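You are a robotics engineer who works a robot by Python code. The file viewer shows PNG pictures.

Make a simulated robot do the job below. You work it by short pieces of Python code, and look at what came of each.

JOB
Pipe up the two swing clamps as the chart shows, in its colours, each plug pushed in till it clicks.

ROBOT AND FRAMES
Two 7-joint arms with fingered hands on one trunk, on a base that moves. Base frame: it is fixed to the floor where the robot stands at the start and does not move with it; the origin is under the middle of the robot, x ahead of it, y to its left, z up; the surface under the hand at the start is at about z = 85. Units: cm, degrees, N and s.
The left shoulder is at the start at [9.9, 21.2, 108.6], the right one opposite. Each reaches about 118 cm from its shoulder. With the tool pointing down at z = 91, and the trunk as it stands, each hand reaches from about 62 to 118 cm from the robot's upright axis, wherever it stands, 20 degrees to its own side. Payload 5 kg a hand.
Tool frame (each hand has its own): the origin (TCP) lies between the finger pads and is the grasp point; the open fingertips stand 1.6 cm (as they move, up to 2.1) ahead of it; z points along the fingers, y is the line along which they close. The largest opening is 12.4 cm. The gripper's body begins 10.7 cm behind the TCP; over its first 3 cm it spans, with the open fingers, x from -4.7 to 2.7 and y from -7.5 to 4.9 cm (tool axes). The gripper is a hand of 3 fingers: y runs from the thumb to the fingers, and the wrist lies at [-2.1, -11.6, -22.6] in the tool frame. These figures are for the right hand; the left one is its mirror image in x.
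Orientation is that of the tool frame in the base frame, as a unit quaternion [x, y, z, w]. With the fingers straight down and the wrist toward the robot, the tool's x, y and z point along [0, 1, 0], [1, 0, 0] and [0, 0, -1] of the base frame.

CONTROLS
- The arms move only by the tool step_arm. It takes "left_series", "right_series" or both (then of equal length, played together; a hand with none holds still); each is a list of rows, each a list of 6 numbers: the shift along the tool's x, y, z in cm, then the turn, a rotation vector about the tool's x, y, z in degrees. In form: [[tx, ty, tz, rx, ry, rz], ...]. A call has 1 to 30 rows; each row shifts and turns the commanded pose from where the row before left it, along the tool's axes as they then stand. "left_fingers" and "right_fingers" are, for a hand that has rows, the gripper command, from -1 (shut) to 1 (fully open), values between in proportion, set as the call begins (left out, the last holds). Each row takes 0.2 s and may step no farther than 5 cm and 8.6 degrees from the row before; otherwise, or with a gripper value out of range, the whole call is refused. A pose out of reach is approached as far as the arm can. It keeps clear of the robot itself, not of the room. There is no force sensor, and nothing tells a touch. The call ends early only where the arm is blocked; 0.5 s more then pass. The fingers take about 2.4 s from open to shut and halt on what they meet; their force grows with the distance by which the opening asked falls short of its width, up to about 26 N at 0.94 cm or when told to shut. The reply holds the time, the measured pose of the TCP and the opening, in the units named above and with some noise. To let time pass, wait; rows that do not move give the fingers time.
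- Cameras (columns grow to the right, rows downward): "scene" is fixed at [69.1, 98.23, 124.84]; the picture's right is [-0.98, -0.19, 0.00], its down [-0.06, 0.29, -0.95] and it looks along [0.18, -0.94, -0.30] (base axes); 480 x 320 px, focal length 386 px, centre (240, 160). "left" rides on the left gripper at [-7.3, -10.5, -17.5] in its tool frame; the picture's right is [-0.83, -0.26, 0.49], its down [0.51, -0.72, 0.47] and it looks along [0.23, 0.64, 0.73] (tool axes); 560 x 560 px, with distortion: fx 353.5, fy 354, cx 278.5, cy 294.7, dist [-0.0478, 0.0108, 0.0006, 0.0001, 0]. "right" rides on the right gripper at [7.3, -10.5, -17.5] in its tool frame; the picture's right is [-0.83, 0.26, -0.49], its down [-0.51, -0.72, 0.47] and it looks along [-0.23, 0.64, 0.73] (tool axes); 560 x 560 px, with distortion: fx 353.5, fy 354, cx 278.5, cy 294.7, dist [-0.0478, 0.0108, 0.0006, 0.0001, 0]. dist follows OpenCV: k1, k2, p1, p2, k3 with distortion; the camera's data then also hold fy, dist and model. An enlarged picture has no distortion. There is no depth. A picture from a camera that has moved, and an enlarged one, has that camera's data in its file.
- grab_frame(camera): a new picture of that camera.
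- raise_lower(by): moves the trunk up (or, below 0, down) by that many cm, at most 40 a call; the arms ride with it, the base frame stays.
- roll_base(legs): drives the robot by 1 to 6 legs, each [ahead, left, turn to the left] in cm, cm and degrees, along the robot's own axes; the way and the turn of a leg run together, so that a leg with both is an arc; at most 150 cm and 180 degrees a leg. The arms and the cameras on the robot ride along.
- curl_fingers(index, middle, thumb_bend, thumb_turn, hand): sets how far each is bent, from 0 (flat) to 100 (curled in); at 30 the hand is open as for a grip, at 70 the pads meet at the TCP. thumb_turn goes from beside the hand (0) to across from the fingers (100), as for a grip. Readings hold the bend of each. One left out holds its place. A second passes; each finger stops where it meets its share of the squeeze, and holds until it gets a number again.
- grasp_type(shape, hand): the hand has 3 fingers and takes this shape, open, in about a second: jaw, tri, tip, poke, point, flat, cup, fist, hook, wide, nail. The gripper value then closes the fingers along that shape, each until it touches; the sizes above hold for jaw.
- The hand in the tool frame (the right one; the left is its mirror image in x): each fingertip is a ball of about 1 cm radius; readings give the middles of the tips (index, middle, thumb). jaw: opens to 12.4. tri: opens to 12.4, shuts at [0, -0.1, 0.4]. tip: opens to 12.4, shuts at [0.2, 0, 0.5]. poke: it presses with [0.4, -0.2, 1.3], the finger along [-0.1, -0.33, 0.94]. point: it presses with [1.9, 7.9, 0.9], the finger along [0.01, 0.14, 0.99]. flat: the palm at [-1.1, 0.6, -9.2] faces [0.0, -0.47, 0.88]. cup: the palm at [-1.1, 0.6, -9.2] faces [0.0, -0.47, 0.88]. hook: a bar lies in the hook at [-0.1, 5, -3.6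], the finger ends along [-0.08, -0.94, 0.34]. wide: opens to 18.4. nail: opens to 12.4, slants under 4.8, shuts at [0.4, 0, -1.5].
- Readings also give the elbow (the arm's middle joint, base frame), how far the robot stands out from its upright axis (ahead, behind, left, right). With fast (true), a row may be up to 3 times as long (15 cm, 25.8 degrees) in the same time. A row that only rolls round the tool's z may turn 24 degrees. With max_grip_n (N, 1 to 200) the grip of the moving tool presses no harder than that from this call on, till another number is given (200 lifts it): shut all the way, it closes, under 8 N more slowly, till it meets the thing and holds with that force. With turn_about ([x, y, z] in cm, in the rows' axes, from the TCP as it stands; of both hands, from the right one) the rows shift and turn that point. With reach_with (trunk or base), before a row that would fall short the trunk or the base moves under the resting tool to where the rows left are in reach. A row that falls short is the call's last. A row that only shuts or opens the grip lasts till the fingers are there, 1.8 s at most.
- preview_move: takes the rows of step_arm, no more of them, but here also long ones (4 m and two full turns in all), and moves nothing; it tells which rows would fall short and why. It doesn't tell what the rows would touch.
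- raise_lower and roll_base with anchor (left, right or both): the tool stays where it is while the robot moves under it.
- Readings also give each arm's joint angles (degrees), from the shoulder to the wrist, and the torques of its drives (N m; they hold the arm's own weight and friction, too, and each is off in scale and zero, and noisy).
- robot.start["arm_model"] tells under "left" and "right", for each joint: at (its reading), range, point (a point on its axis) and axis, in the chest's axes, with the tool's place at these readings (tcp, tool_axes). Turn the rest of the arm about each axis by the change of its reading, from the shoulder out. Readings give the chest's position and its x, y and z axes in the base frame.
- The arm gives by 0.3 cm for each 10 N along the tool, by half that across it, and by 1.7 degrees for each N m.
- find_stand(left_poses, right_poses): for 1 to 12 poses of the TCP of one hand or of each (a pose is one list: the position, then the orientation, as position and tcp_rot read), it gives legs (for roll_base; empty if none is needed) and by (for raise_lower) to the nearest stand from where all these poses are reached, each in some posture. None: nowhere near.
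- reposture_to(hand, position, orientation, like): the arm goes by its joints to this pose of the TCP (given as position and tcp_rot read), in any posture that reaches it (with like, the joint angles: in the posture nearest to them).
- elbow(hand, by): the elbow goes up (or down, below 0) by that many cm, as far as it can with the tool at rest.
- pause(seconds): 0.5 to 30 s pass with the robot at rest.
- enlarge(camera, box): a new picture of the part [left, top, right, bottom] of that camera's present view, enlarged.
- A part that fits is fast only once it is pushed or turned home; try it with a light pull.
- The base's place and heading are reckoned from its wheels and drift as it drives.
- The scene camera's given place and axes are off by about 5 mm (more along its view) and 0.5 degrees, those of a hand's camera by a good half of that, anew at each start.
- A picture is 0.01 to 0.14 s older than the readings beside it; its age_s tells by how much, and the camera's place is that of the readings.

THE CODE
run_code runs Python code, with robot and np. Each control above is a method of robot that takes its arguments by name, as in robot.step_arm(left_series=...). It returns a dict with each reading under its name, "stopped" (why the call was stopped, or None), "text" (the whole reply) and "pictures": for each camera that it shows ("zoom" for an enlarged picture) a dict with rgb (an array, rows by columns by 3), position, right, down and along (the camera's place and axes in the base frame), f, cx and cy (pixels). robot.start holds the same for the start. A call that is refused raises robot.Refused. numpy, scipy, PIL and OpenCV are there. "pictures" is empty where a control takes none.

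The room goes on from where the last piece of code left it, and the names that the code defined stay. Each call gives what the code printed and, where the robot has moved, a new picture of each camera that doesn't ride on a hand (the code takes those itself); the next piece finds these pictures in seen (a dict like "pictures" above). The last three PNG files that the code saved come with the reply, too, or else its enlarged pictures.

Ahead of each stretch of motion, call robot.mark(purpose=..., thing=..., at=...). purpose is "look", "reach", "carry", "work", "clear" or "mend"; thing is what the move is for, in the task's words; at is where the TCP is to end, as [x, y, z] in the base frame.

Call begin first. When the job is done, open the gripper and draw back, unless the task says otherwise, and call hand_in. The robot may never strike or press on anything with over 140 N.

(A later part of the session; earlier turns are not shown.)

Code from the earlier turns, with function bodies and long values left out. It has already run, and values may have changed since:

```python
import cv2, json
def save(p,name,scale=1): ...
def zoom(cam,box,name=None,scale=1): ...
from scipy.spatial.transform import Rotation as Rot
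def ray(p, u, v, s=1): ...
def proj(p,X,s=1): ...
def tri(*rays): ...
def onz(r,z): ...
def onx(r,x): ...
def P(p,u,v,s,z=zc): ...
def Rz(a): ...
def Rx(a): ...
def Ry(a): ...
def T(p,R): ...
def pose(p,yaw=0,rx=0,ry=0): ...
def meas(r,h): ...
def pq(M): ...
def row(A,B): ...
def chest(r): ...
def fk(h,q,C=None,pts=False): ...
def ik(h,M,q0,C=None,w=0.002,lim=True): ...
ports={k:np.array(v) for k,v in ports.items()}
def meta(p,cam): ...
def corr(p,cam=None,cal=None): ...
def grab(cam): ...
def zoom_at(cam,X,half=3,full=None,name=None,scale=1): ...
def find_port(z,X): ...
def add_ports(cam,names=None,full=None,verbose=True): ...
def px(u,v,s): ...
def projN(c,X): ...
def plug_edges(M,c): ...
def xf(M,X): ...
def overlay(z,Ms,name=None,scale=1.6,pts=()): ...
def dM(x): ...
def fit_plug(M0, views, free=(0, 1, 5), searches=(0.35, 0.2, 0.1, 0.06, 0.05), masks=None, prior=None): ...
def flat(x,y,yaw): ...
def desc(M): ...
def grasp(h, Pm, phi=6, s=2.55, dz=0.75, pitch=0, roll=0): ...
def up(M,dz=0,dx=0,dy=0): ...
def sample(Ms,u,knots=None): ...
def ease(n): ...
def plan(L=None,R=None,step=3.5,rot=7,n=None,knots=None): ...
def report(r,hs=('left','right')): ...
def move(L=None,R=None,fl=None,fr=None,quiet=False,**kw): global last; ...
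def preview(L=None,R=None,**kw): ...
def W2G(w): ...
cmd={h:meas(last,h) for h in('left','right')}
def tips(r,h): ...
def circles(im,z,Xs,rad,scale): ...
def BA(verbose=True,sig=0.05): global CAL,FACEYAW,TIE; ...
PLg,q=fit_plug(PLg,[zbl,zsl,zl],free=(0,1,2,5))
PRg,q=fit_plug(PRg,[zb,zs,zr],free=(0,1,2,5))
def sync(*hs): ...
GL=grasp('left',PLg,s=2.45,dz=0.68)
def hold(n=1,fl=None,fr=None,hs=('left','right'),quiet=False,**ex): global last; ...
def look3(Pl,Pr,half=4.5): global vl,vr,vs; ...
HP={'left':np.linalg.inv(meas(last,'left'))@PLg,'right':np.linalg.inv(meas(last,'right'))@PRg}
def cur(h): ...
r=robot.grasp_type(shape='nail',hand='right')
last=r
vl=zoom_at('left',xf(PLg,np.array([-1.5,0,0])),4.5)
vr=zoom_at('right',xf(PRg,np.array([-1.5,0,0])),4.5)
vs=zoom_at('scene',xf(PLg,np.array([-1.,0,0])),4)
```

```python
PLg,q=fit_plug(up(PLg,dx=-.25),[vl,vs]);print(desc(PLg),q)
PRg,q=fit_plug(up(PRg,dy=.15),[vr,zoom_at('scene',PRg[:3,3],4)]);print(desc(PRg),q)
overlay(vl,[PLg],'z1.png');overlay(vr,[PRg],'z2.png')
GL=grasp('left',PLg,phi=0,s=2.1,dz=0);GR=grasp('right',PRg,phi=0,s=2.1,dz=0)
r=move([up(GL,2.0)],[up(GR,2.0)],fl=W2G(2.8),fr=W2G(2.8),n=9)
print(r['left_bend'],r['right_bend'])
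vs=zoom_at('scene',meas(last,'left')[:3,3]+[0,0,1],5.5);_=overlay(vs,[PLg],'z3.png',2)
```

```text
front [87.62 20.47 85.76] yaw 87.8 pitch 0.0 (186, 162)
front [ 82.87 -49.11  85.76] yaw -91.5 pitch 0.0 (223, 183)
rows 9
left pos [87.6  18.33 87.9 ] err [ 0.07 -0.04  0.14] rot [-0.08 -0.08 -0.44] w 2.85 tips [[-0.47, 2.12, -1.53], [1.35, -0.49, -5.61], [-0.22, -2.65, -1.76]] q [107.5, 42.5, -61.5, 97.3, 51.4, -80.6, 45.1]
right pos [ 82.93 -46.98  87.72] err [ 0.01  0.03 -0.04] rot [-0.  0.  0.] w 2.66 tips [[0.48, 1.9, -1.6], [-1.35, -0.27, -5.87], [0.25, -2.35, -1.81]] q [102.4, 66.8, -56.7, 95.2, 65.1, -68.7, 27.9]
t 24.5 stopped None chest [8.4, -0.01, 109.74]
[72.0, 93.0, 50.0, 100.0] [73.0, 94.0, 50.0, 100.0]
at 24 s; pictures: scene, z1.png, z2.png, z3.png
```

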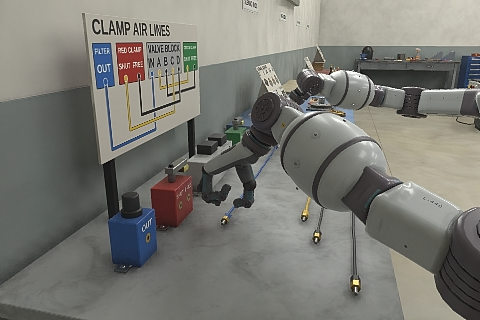

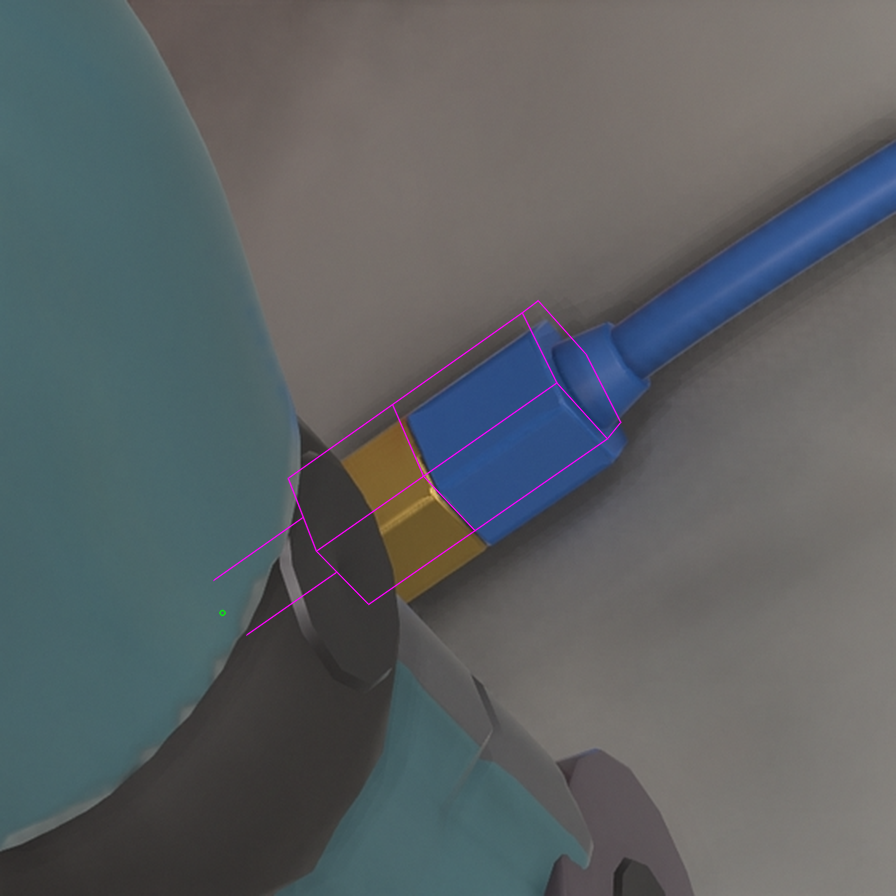

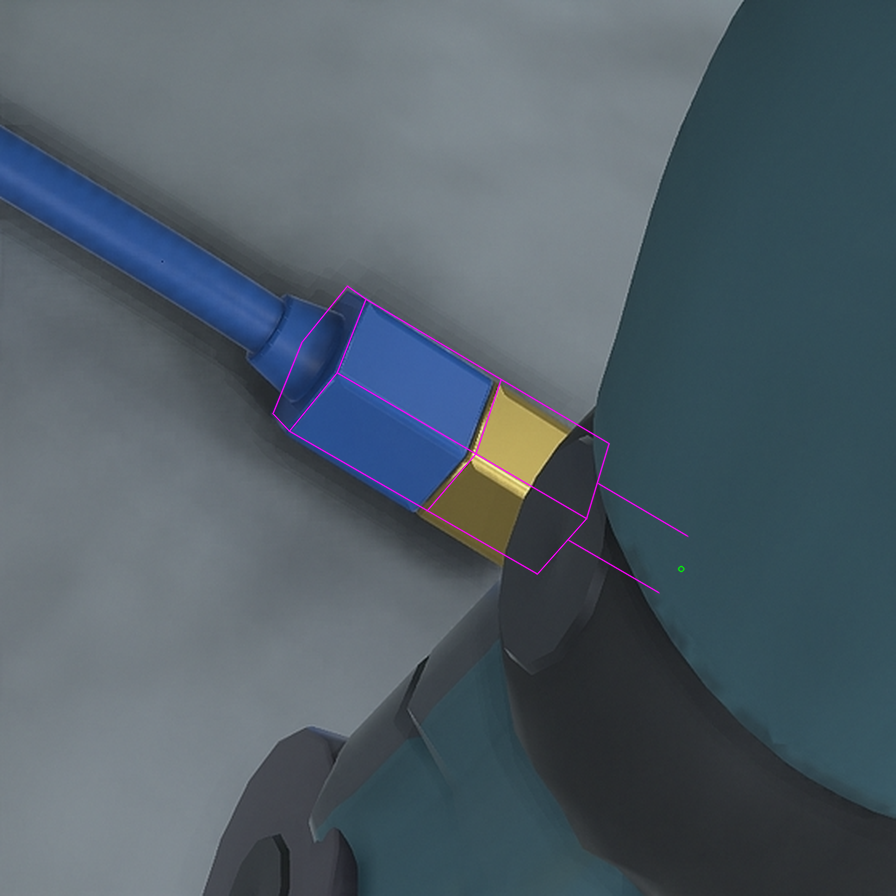

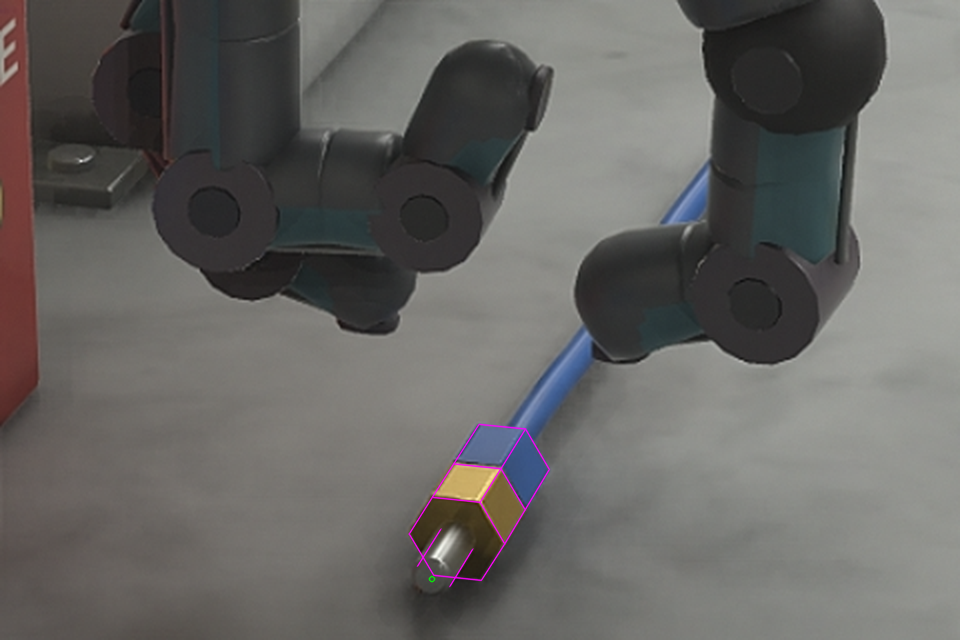

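```python
ML=meas(last,'left');MLi=np.linalg.inv(ML)
def tool_ray(z,u,v,s,Mi):
    o,d=ray(corr(z),u,v,s);return xf(Mi,o),Mi[:3,:3]@d
for nm,uv,xs in [('PIP',(214,211),(2.2,2.5,2.8)),('DIP',(425,218),(2.2,2.5,2.8)),('thumbIP',(756,303),(0.6,.9,1.2)),('thumb nail tip',(594,352),(-.2,.3)),('idx nail tip',(399,322),(-.45,0)),('thumb ball',(632,290),(-.2,)),('idx ball front',(415,280),(-.45,))]:
    print(nm,[onx(tool_ray(vs,*uv,2,MLi),x) for x in xs])
vl=zoom_at('left',xf(ML,np.array([0.5,0.5,-2.])),5.5,name='z1.png',scale=1.6)
vr=zoom_at('right',xf(meas(last,'right'),np.array([-0.5,0.5,-2.])),5.5,name='z2.png',scale=1.6)
```

```text
PIP [array([ 2.2 ,  4.07, -3.5 ]), array([ 2.5 ,  3.97, -3.64]), array([ 2.8 ,  3.86, -3.77])]
DIP [array([ 2.2 ,  0.35, -3.74]), array([ 2.5 ,  0.26, -3.87]), array([ 2.8 ,  0.17, -4.  ])]
thumbIP [array([ 0.6 , -4.96, -2.06]), array([ 0.9 , -5.03, -2.2 ]), array([ 1.2 , -5.1 , -2.33])]
thumb nail tip [array([-0.2 , -1.92, -0.49]), array([ 0.3 , -2.05, -0.72])]
idx nail tip [array([-0.45,  1.66, -0.57]), array([ 0.  ,  1.52, -0.78])]
thumb ball [array([-0.2 , -2.6 , -1.72])]
idx ball front [array([-0.45,  1.35, -1.4 ])]
at 24 s; pictures: z1.png, z2.png
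```

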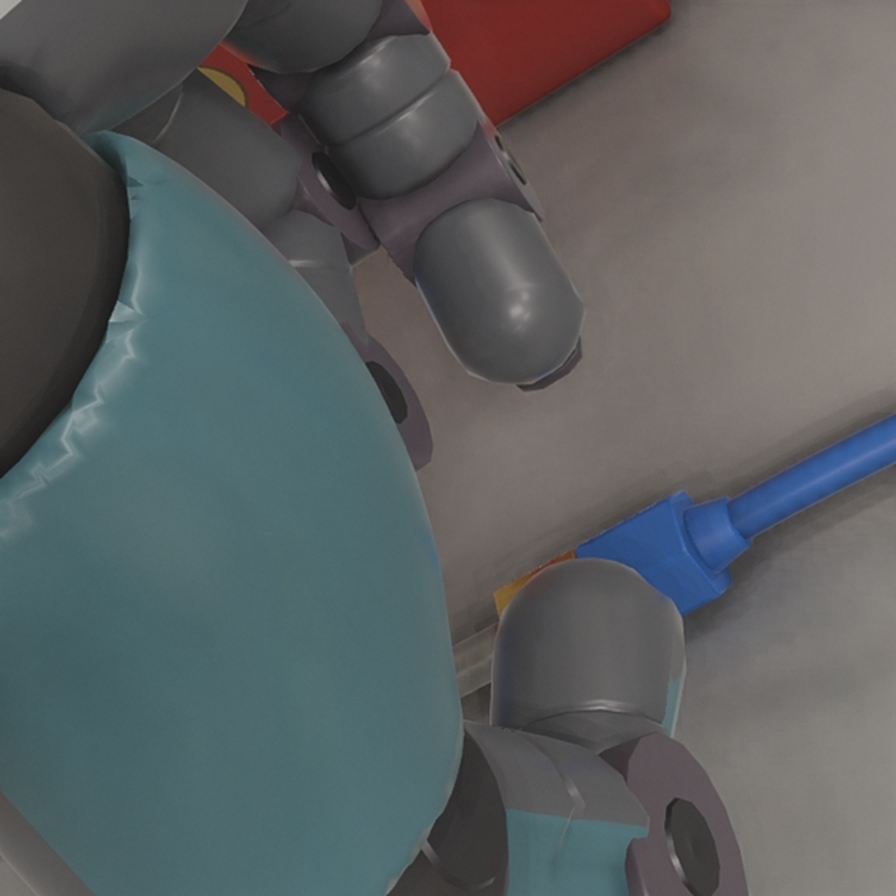

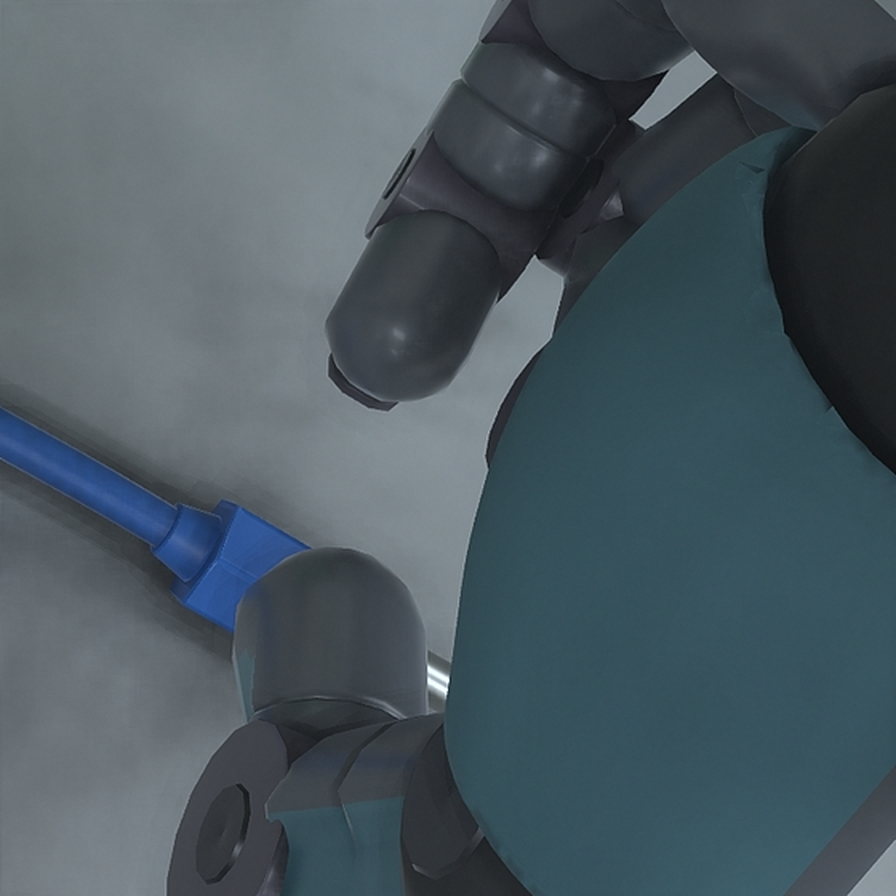

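```python
print('mid DIP inner face',[onz(tool_ray(vl,388,392,1.6,MLi),z) for z in(-3.6,-3.8,-4)],'PIP',[onz(tool_ray(vl,335,178,1.6,MLi),z) for z in(-3.5,-3.7)])
def ngrasp(h,Pm,s=2.35,pitch=15,dz=0,roll=0):
    sg=1 if h=='left' else -1
    Rg=(np.diag([1.,-1,-1]) if h=='left' else np.diag([-1.,1,-1]))@Ry(sg*pitch)@Rx(roll)
    return Pm@T([-s,0,dz],Rg)@T([sg*0.35,0.25,1.3],np.eye(3))
PLg=flat(87.55,20.47,87.0);PRg=flat(82.8,-49.1,-93.5)
GL=ngrasp('left',PLg);GR=ngrasp('right',PRg)
print(GL,GR)
for h,G in(('left',GL),('right',GR)): print(xf(G,np.array(last[h+'_fingertips'])))
```

```text
mid DIP inner face [array([ 0.31,  0.44, -3.6 ]), array([ 0.19,  0.29, -3.8 ]), array([ 0.08,  0.13, -4.  ])] PIP [array([ 0.48,  4.09, -3.5 ]), array([ 0.36,  3.88, -3.7 ])]
[[ 0.05  1.    0.01 87.71]
 [ 0.96 -0.05  0.26 18.78]
 [ 0.26  0.   -0.97 84.59]
 [ 0.    0.    0.    1.  ]] [[  0.06   1.    -0.02  83.15]
 [  0.96  -0.06  -0.26 -47.44]
 [ -0.26   0.    -0.97  84.59]
 [  0.     0.     0.     1.  ]]
[[89.78 17.82 85.95]
 [87.21 18.66 90.36]
 [85.03 18.26 86.24]]
[[ 85.1  -46.68  86.02]
 [ 82.9  -47.21  90.61]
 [ 80.85 -46.59  86.28]]
at 24 s; pictures: none, as the robot has not moved
```

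```python
GL=ngrasp('left',PLg,s=2.3,dz=-0.05);GR=ngrasp('right',PRg,s=2.3,dz=-0.05)
sync()
r=move([up(GL,1.2),GL],[up(GR,1.2),GR],step=1.2,rot=5)
vs0=zoom_at('scene',xf(PLg,np.array([-1.,0,0.5])),4);overlay(vs0,[PLg],'z1.png',2)
r=hold(6,fl=-1,fr=-1,max_grip_n=5)
vs=zoom_at('scene',xf(PLg,np.array([-1.,0,0.5])),4,name='z2.png',scale=2)
vl=zoom_at('left',xf(PLg,np.array([-2,0,0.])),4);_=overlay(vl,[PLg],'z3.png')
```

```text
rows 7
left pos [87.71 18.96 84.65] err [-0.    0.13  0.11] rot [0.11 0.01 0.39] w 2.88 tips [[-0.42, 2.43, -1.45], [1.35, -0.49, -5.61], [-0.28, -2.51, -1.65]] q [110.2, 39.4, -69.8, 97.0, 41.9, -86.8, 44.0]
right pos [ 83.16 -47.44  84.82] err [0.01 0.05 0.28] rot [ 0.03 -0.49 -0.19] w 2.8 tips [[0.35, 2.46, -1.44], [-1.3, -0.46, -5.72], [0.36, -2.59, -1.66]] q [102.5, 63.8, -61.0, 98.6, 48.5, -75.2, 32.0]
t 26.3 stopped None chest [8.18, 0.03, 109.99]
left pos [87.69 18.96 84.66] err [-0.02  0.13  0.12] rot [0.04 0.1  0.4 ] w 1.09 tips [[-0.56, 1.43, -1.53], [1.3, -0.34, -6.8], [-0.3, -1.76, -1.7]] q [110.2, 39.4, -69.8, 97.0, 41.9, -86.8, 44.0]
right pos [ 83.12 -47.53  84.74] err [-0.03 -0.04  0.2 ] rot [ 0.19 -0.49 -0.2 ] w 0.91 tips [[0.65, 1.38, -1.45], [-1.22, -0.42, -6.78], [0.24, -1.75, -1.6]] q [102.5, 63.7, -60.9, 98.4, 48.6, -75.1, 31.9]
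t 29.3 stopped None chest [8.17, 0.05, 109.98]
at 29 s; pictures: scene, z1.png, z2.png, z3.png
```

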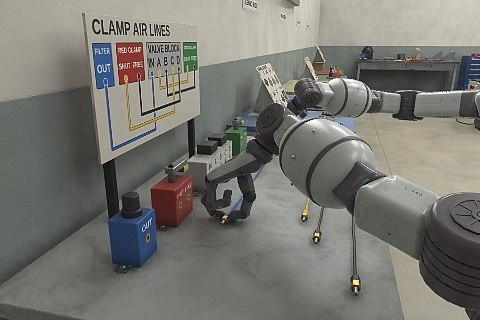

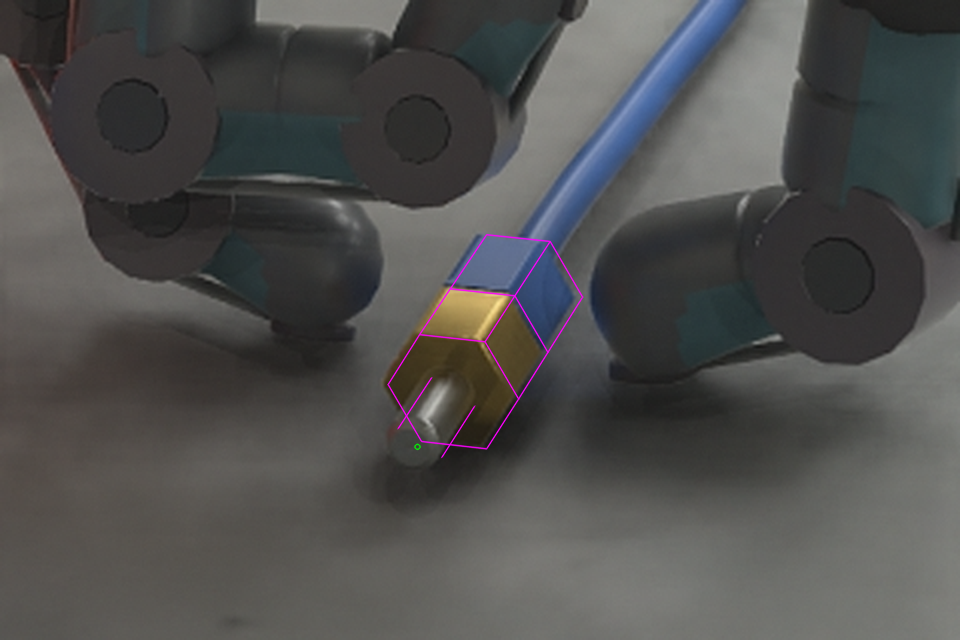

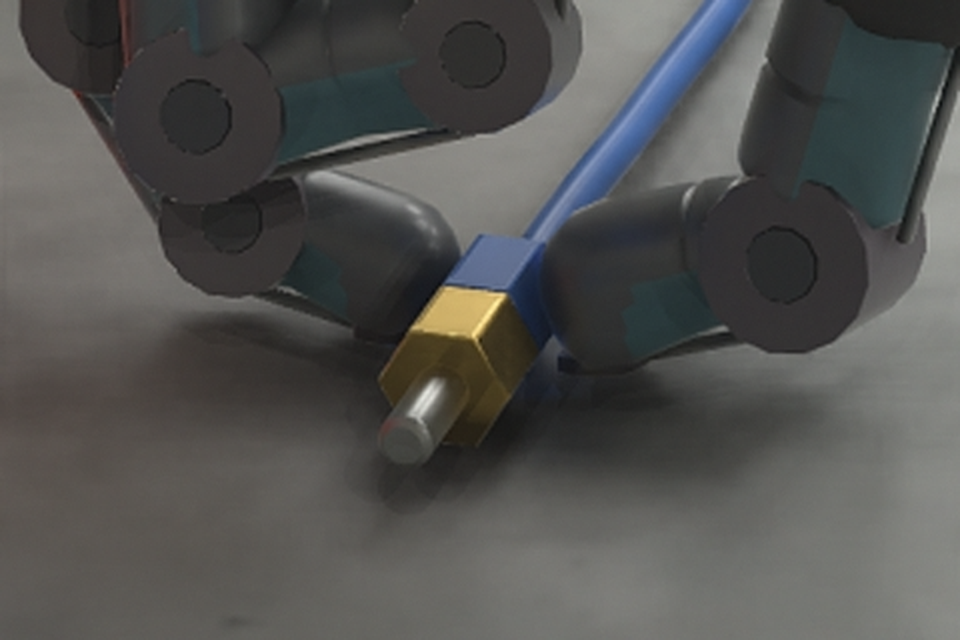

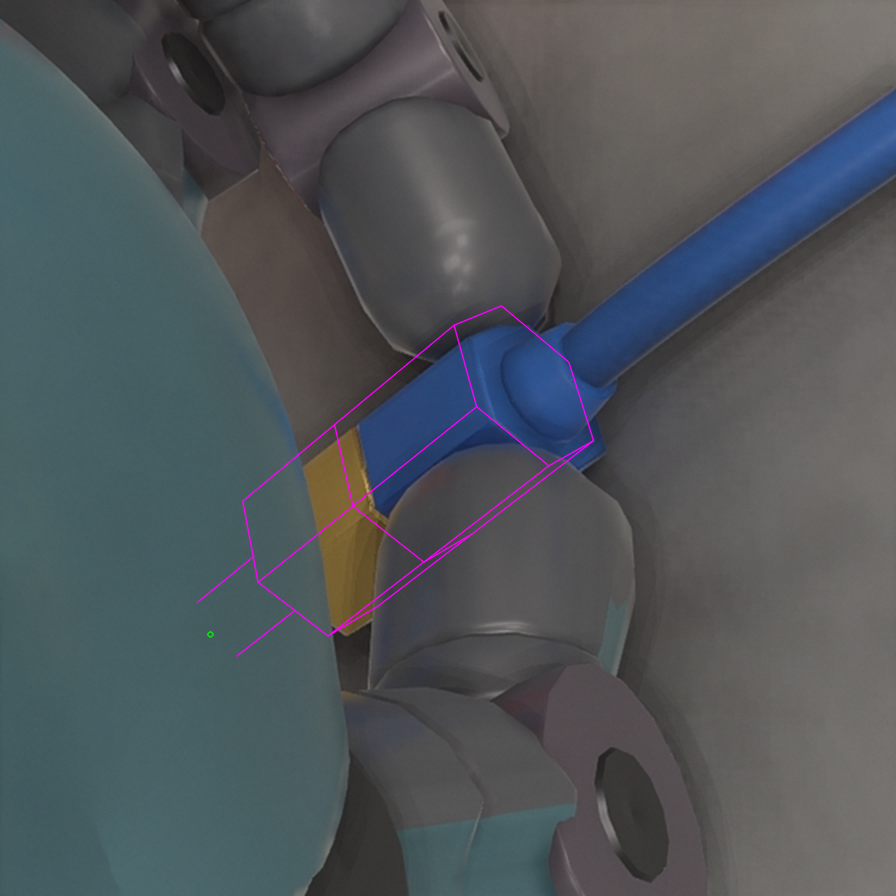

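```python
robot.mark(purpose='carry',thing='blue tube',at=[94,37.6,88.5])
HP={'left':np.linalg.inv(meas(last,'left'))@PLg,'right':np.linalg.inv(meas(last,'right'))@PRg}
print(last['left_joint torques'],last['right_joint torques'])
r=move([up(cmd['left'],3.2,dy=-0.5)],[up(cmd['right'],3.2,dy=0.5)],step=0.8)
print(last['left_joint torques'],last['right_joint torques'])
look3(cur('left'),cur('right'),4)
```

```text
[36.7, 4.84, 13.06, 3.83, -1.14, 0.49, -0.15] [42.14, 7.3, 13.8, 1.06, -0.79, 0.74, 0.01]
rows 7
left pos [87.64 18.39 87.64] err [-0.07  0.06 -0.1 ] rot [0.05 0.13 0.16] w 0.85 tips [[-0.58, 1.29, -1.43], [1.22, -0.4, -6.46], [-0.29, -1.7, -1.66]] q [112.0, 38.6, -68.5, 96.8, 43.3, -89.2, 43.0]
right pos [ 83.16 -47.18  87.76] err [ 0.01 -0.19  0.02] rot [ 0.19 -0.49 -0.2 ] w 0.73 tips [[0.6, 1.14, -1.42], [-1.29, -0.38, -6.56], [0.35, -1.81, -1.64]] q [104.3, 63.2, -59.6, 98.7, 49.7, -78.0, 30.9]
t 31.0 stopped None chest [8.23, -0.02, 109.8]
[40.9, 4.9, 15.25, 3.33, -1.7, 0.71, -0.04] [44.93, 7.68, 13.88, 2.96, -0.91, 0.71, 0.29]
at 31 s; pictures: scene, z1.png, z2.png, z3.png
```

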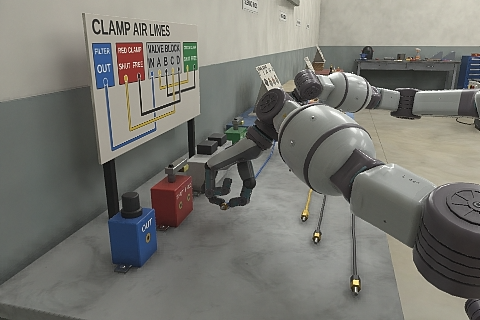

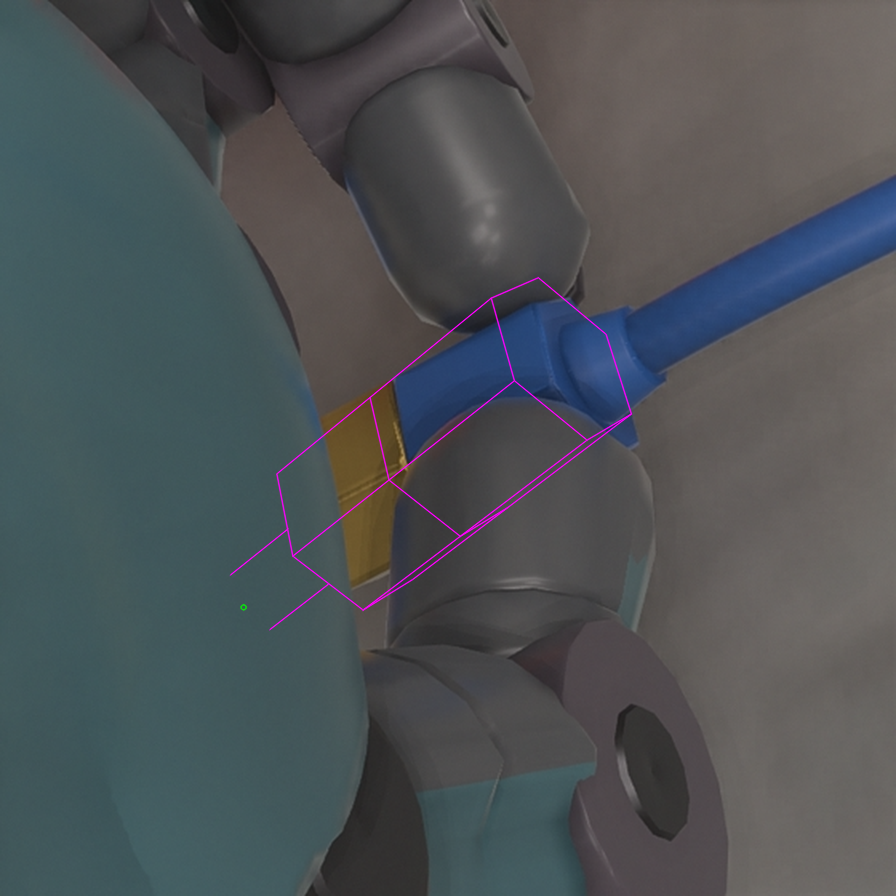

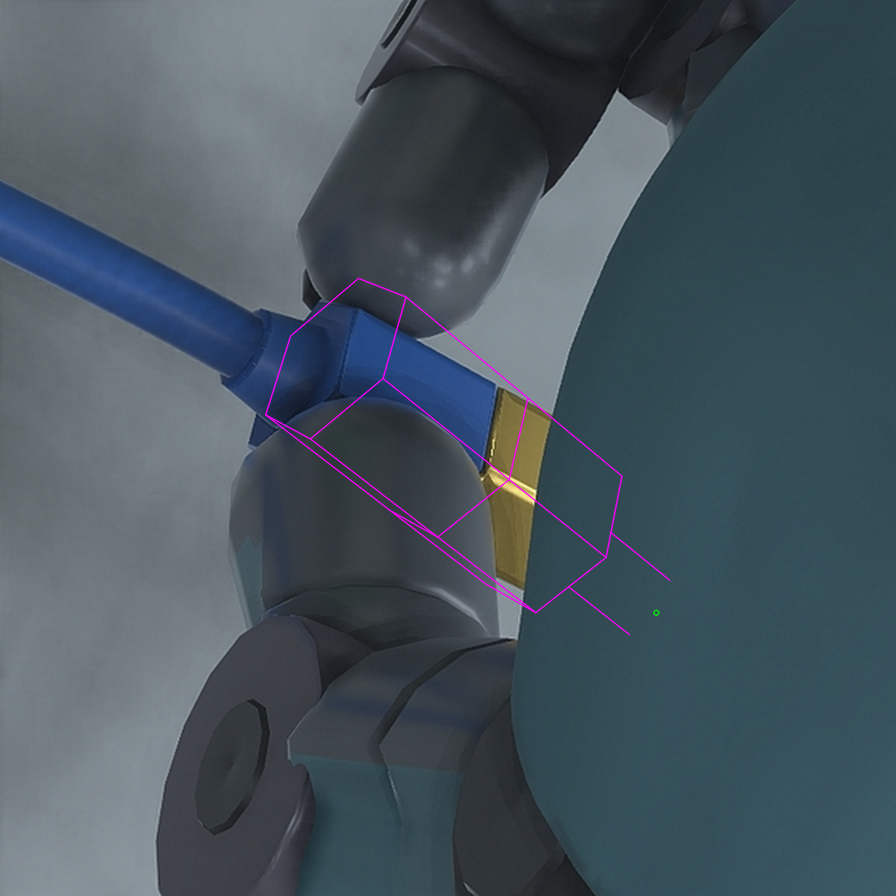

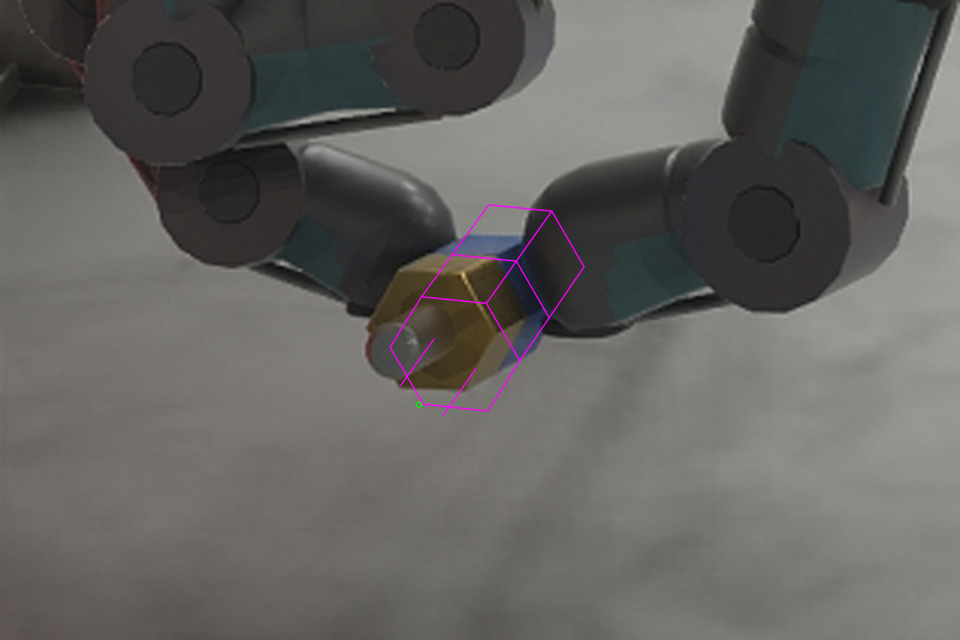

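```python
def pitchM(M,a,about=(-2.3,0,0)): 
    c=np.array(about,float);return M@T(c,np.eye(3))@T([0,0,0],Ry(-a))@T(-c,np.eye(3))
def colormask(z,tol=6):
    # True where a point is far from any plug-coloured pixel
    hsv=cv2.cvtColor(z['rgb'].astype(np.uint8),cv2.COLOR_RGB2HSV)
    m=((hsv[...,1]>110)&(hsv[...,2]>45)&(((hsv[...,0]>12)&(hsv[...,0]<35))|((hsv[...,0]>103)&(hsv[...,0]<125))))
    return m
Pl=up(pitchM(cur('left'),17),-0.2)
Pl,q=fit_plug(Pl,[vl,vs],free=range(6));print(desc(Pl),q)
overlay(vl,[Pl],'z1.png');overlay(vs,[Pl],'z3.png',2)
print(np.linalg.inv(meas(last,'left'))@Pl)
Pr=up(pitchM(cur('right'),17),-0.2)
Pr,q=fit_plug(Pr,[vr],free=(0,1,3,4,5),prior=[.03,.03,.03,.001,.001,.005]);print(desc(Pr),q)
overlay(vr,[Pr],'z2.png')
print(np.linalg.inv(meas(last,'right'))@Pr)
```

```text
front [87.44 19.61 89.17] yaw 83.6 pitch 11.9 (194, 163)
[[ 1.    0.06  0.05  1.57]
 [ 0.06 -1.    0.06 -0.26]
 [ 0.05 -0.05 -1.   -1.17]
 [ 0.    0.    0.    1.  ]]
front [ 82.63 -48.33  89.16] yaw -88.6 pitch 6.9 (76, 64)
[[-0.99  0.11 -0.12 -1.5 ]
 [ 0.09  0.98  0.19 -0.44]
 [ 0.14  0.18 -0.97 -1.06]
 [ 0.    0.    0.    1.  ]]
at 31 s; pictures: z1.png, z3.png, z2.png
```

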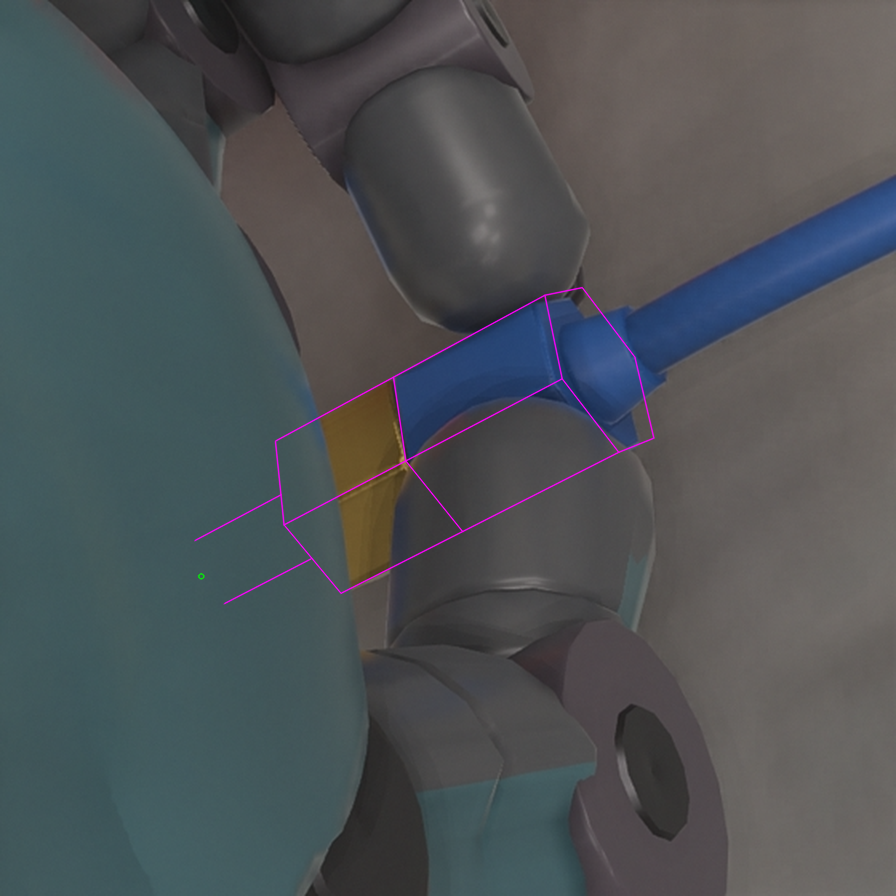

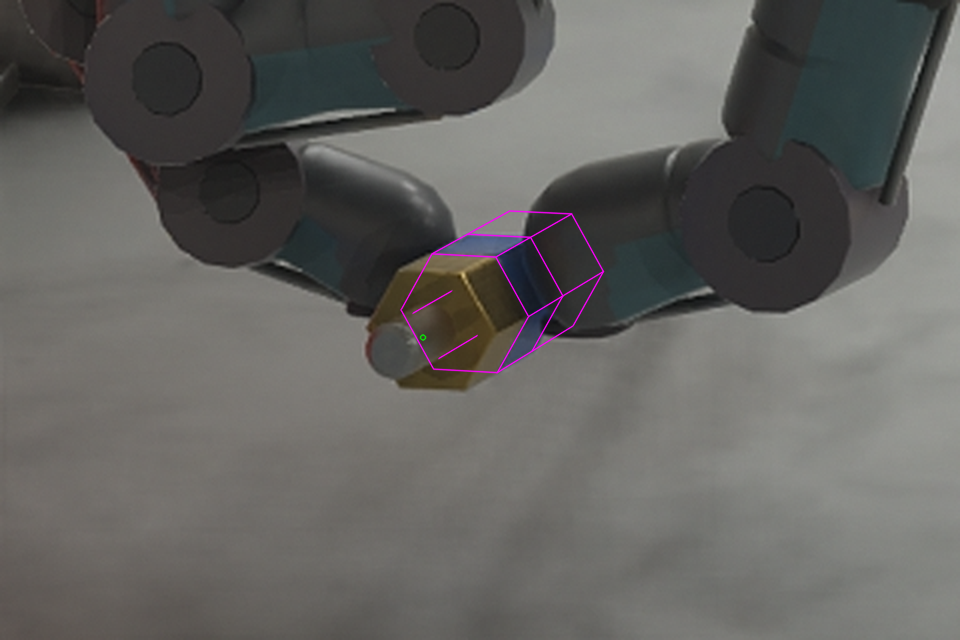

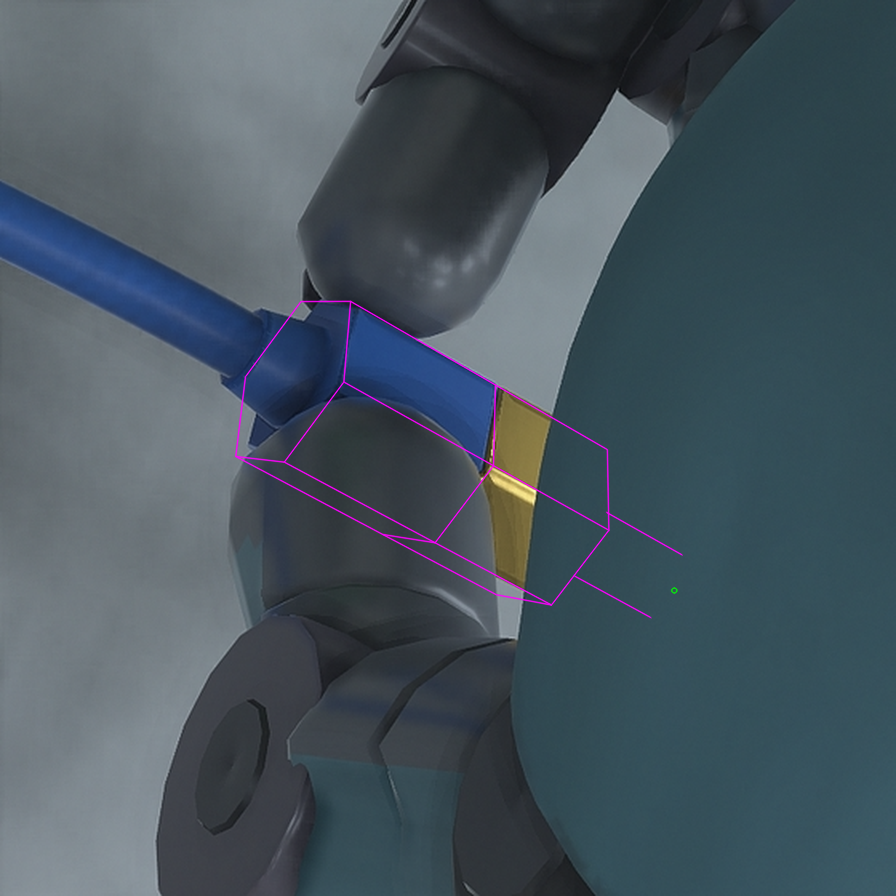

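```python
def nomHP(h,x=1.8,y=-0.25,z=-1.1,pitch=3):
    sg=1 if h=='left' else -1
    return T([sg*x,y,z],Ry(-sg*pitch)@(np.diag([1.,-1,-1]) if h=='left' else np.diag([-1.,1,-1])))
HP={h:nomHP(h) for h in('left','right')}
def port_pose(k,gap=0,roll=0,pitch=0):
    # plug pose with its front face 'gap' before the port face
    return T(ports[k],Rz(FACEYAW))@T([0,0,0],Ry(-pitch)@Rx(roll))@T([-gap,0,0],np.eye(3))
def toolfor(h,Pm): return Pm@np.linalg.inv(HP[h])
for gap in(0,-0.8,-2.5):
    A=toolfor('left',port_pose('OUT',gap));B=toolfor('right',port_pose('IN',gap))
    print(gap,A[:3,3],B[:3,3]);print(robot.preview_move(left_series=[row(cmd['left'],A)],right_series=[row(cmd['right'],B)])['text'])
    print(ik('left',A,np.array(last['left_joint angles'])),ik('right',B,np.array(last['right_joint angles'])))
```

```text
0 [96.45 37.28 88.38] [94.28  1.55 88.38]
every row is in reach
left fingertips at the last pose, as now bent (base frame): [[95.6, 36.1, 89.8], [97.4, 37.7, 95.0], [96.1, 39.1, 90.1]]
right fingertips at the last pose, as now bent (base frame): [[93.9, 2.7, 89.9], [95.4, 1.0, 95.1], [94.0, -0.3, 90.1]]
(array([ 123.64,   20.69,  -39.47,   10.61,   77.54, -102.51, -102.21]), np.float64(0.07164337046032303)) (array([111.28,  12.42, -49.6 ,  53.89,  83.37, -84.89, -53.84]), np.float64(0.002079522324958086))
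-0.8 [97.25 37.23 88.38] [95.08  1.5  88.38]
left hand would fall short: row 1 (row 1: the arm is stretched; short by 0.6 cm and 2.0 degrees; the last pose is in reach with the trunk moved by -5.0 cm; with reach_with the robot looks for a place from which the rows are in reach)
left fingertips at the last pose, as now bent (base frame): [[96.4, 36.1, 89.8], [98.2, 37.7, 95.0], [96.9, 39.1, 90.1]]
right fingertips at the last pose, as now bent (base frame): [[94.7, 2.7, 89.9], [96.2, 1.0, 95.1], [94.8, -0.4, 90.1]]
(array([ 124.22,   20.04,  -39.05,    9.13,   76.67, -101.64, -103.  ]), np.float64(0.6398589888838052)) (array([111.91,  11.41, -49.2 ,  51.27,  83.02, -85.03, -55.33]), np.float64(0.002243827693634686))
-2.5 [98.94 37.13 88.38] [96.77  1.4  88.38]
left hand would fall short: row 1 (row 1: the arm is stretched; short by 1.5 cm and 6.0 degrees; the last pose is in reach with the trunk moved by -20.0 cm; with reach_with the robot looks for a place from which the rows are in reach)
left fingertips at the last pose, as now bent (base frame): [[98.1, 36.0, 89.8], [99.9, 37.6, 95.0], [98.6, 39.0, 90.1]]
right fingertips at the last pose, as now bent (base frame): [[96.4, 2.6, 89.9], [97.9, 0.9, 95.1], [96.5, -0.5, 90.1]]
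(array([ 124.3 ,   19.66,  -38.81,    9.  ,   76.25, -100.02, -103.08]), np.float64(1.8630320926148072)) (array([113.44,   9.05, -48.2 ,  45.09,  82.15, -85.25, -58.81]), np.float64(0.002732503417775697))
at 31 s; pictures: scene
```

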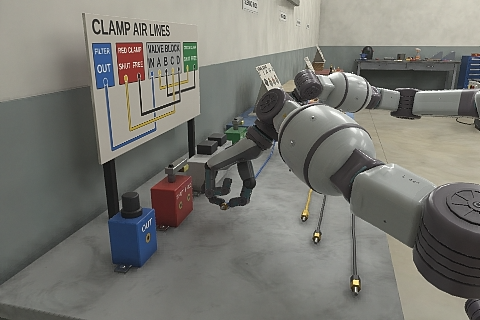

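```python
def between(A,B,s):
    R=Rot.from_rotvec(s*Rot.from_matrix(B[:3,:3]@A[:3,:3].T).as_rotvec()).as_matrix()@A[:3,:3]
    return T(A[:3,3]*(1-s)+B[:3,3]*s,R)
A=toolfor('left',port_pose('OUT',3.4,roll=10));B=toolfor('right',port_pose('IN',3.4))
Lw=[up(between(cmd['left'],A,0.5),2.5,dx=-2.5),A];Rw=[up(between(cmd['right'],B,0.5),2.5,dx=-3),B]
print(preview(Lw,Rw,knots=[0,.5,1],step=3.2,rot=6))
robot.mark(purpose='carry',thing='blue tube to filter OUT and valve IN',at=list(map(float,B[:3,3])))
r=move(Lw,Rw,knots=[0,.5,1],step=3.2,rot=6,max_grip_n=12,fl=-1,fr=-1)
def views(h,half=3.5,show=True):
    o='right' if h=='left' else 'left';X=xf(cur(h),np.array([-0.3,0,0]))
    V=dict(own=zoom_at(h,xf(cur(h),np.array([-1,0,0])),half+.5),other=zoom_at(o,X,half),scene=zoom_at('scene',X,half))
    if show: showv(V,cur(h))
    return V
def showv(V,M,pts=()):
    for k,nm,s in(('own','z1.png',1.6),('other','z2.png',1.6),('scene','z3.png',2)):
        if V.get(k) is not None: overlay(V[k],[M],nm,s,pts)
VR=views('right',show=False);showv(VR,cur('right'),[ports['IN']])
```

```text
every row is in reach
left fingertips at the last pose, as now bent (base frame): [[92.3, 36.3, 89.5], [93.9, 37.0, 94.9], [92.7, 39.2, 90.3]]
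right fingertips at the last pose, as now bent (base frame): [[90.5, 3.0, 89.9], [92.0, 1.3, 95.1], [90.6, -0.1, 90.1]]
rows 19
left pos [92.93 37.74 88.35] err [-0.14  0.04 -0.01] rot [0.19 0.04 0.41] w 0.69 tips [[-0.61, 1.18, -1.43], [1.37, -0.33, -7.07], [-0.39, -1.64, -1.6]] q [118.6, 34.8, -61.4, 44.3, 95.0, -97.3, -84.1]
right pos [91.08  1.81 88.59] err [0.2  0.05 0.21] rot [ 0.08 -0.56 -0.07] w 0.59 tips [[0.6, 1.14, -1.42], [-1.31, -0.29, -7.09], [0.31, -1.69, -1.63]] q [113.3, 18.8, -60.2, 63.5, 92.1, -78.7, -48.2]
t 35.4 stopped None chest [8.2, -0.01, 109.68]
at 35 s; pictures: scene, z1.png, z2.png, z3.png
```

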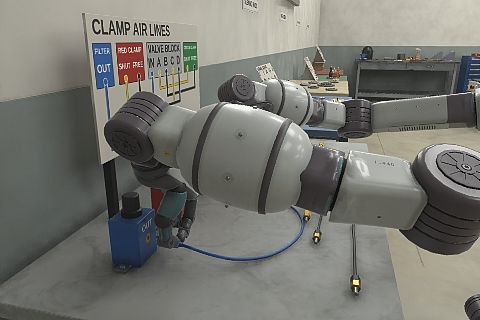

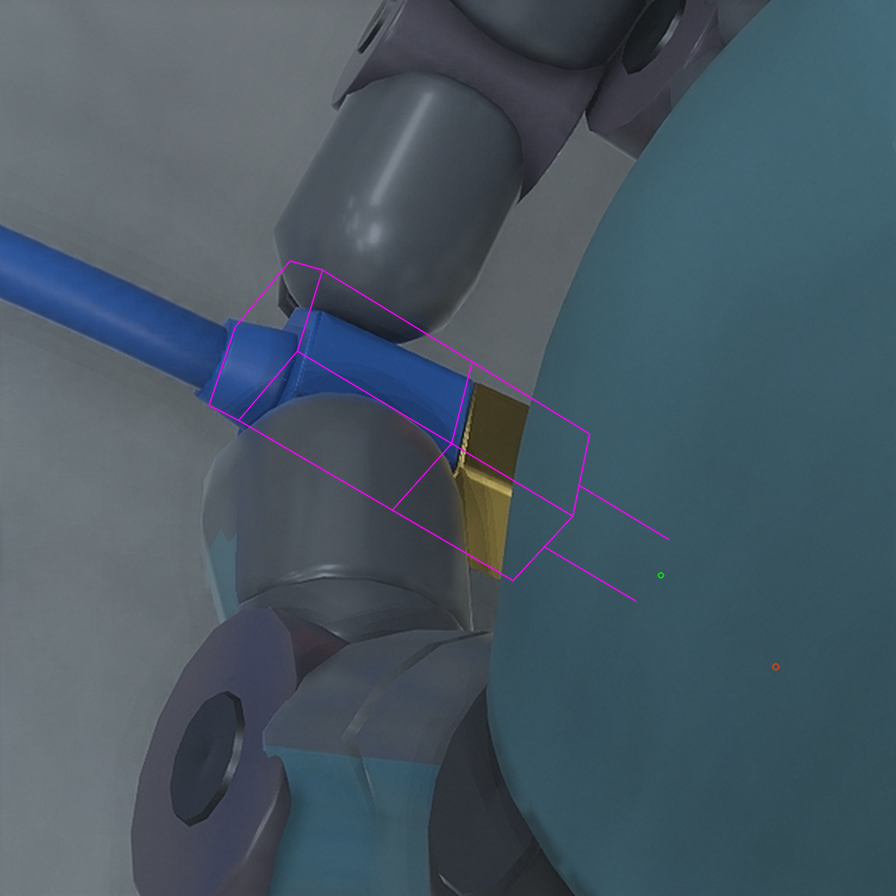

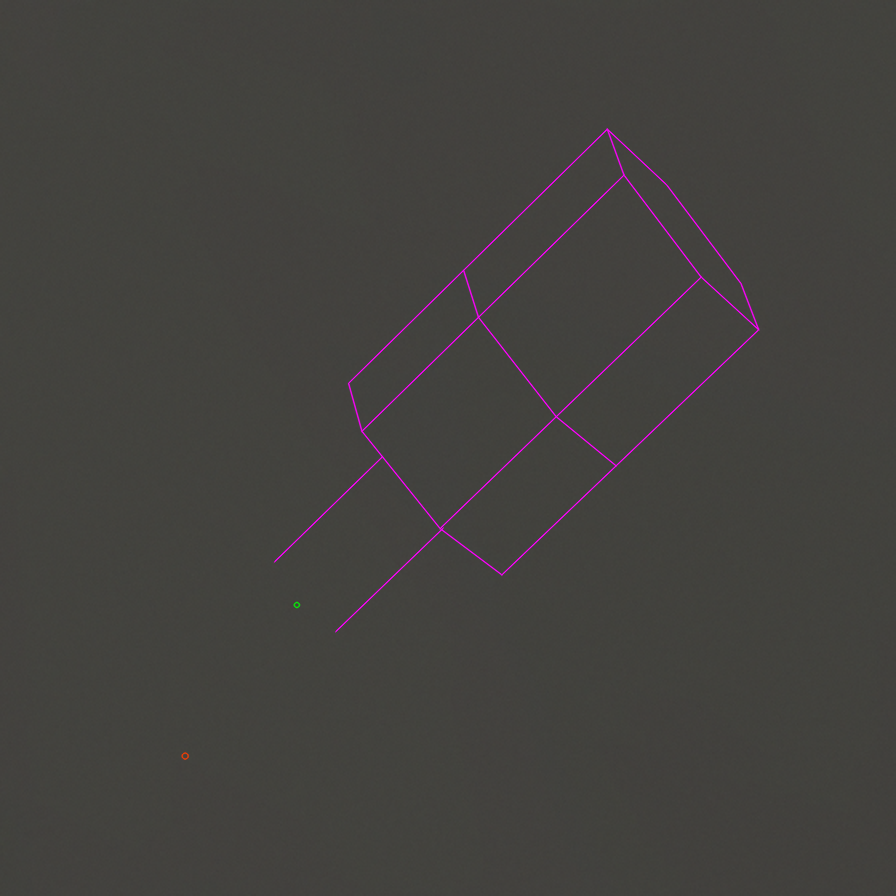

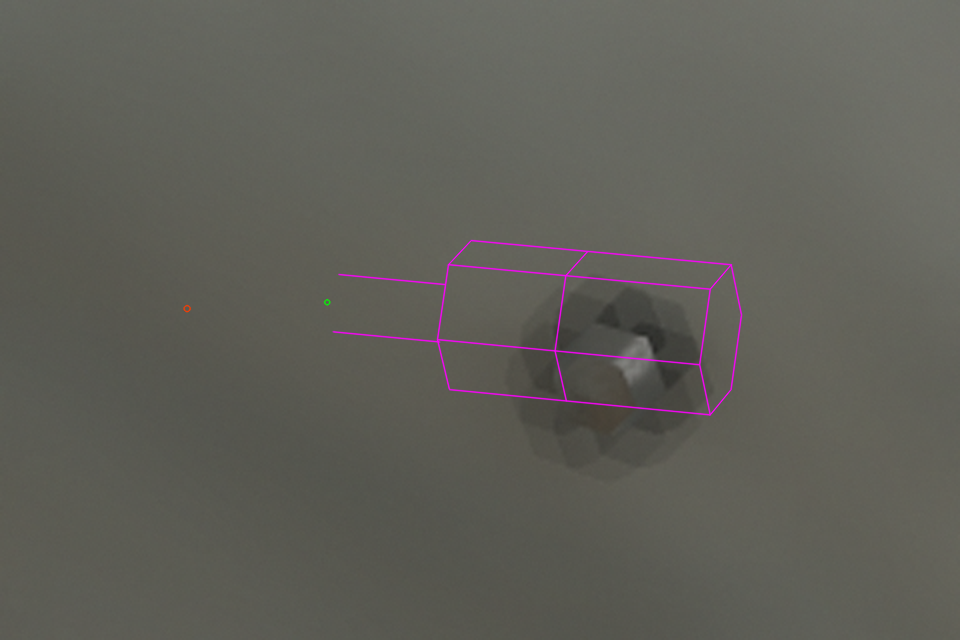

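```python
FL=grab('left');FR=grab('right');save(FL,'l.png',1.6);save(FR,'r.png',1.6)
print(proj(corr(FL),cur('right')[:3,3],1.6),proj(corr(FR),cur('left')[:3,3],1.6))
z=zoom_at('scene',cur('left')[:3,3],4);_=overlay(z,[cur('left')],'z3.png',2,[ports['OUT']])
```

```text
[227.52 134.76] [581.47 204.89]
at 35 s; pictures: l.png, r.png, z3.png
```

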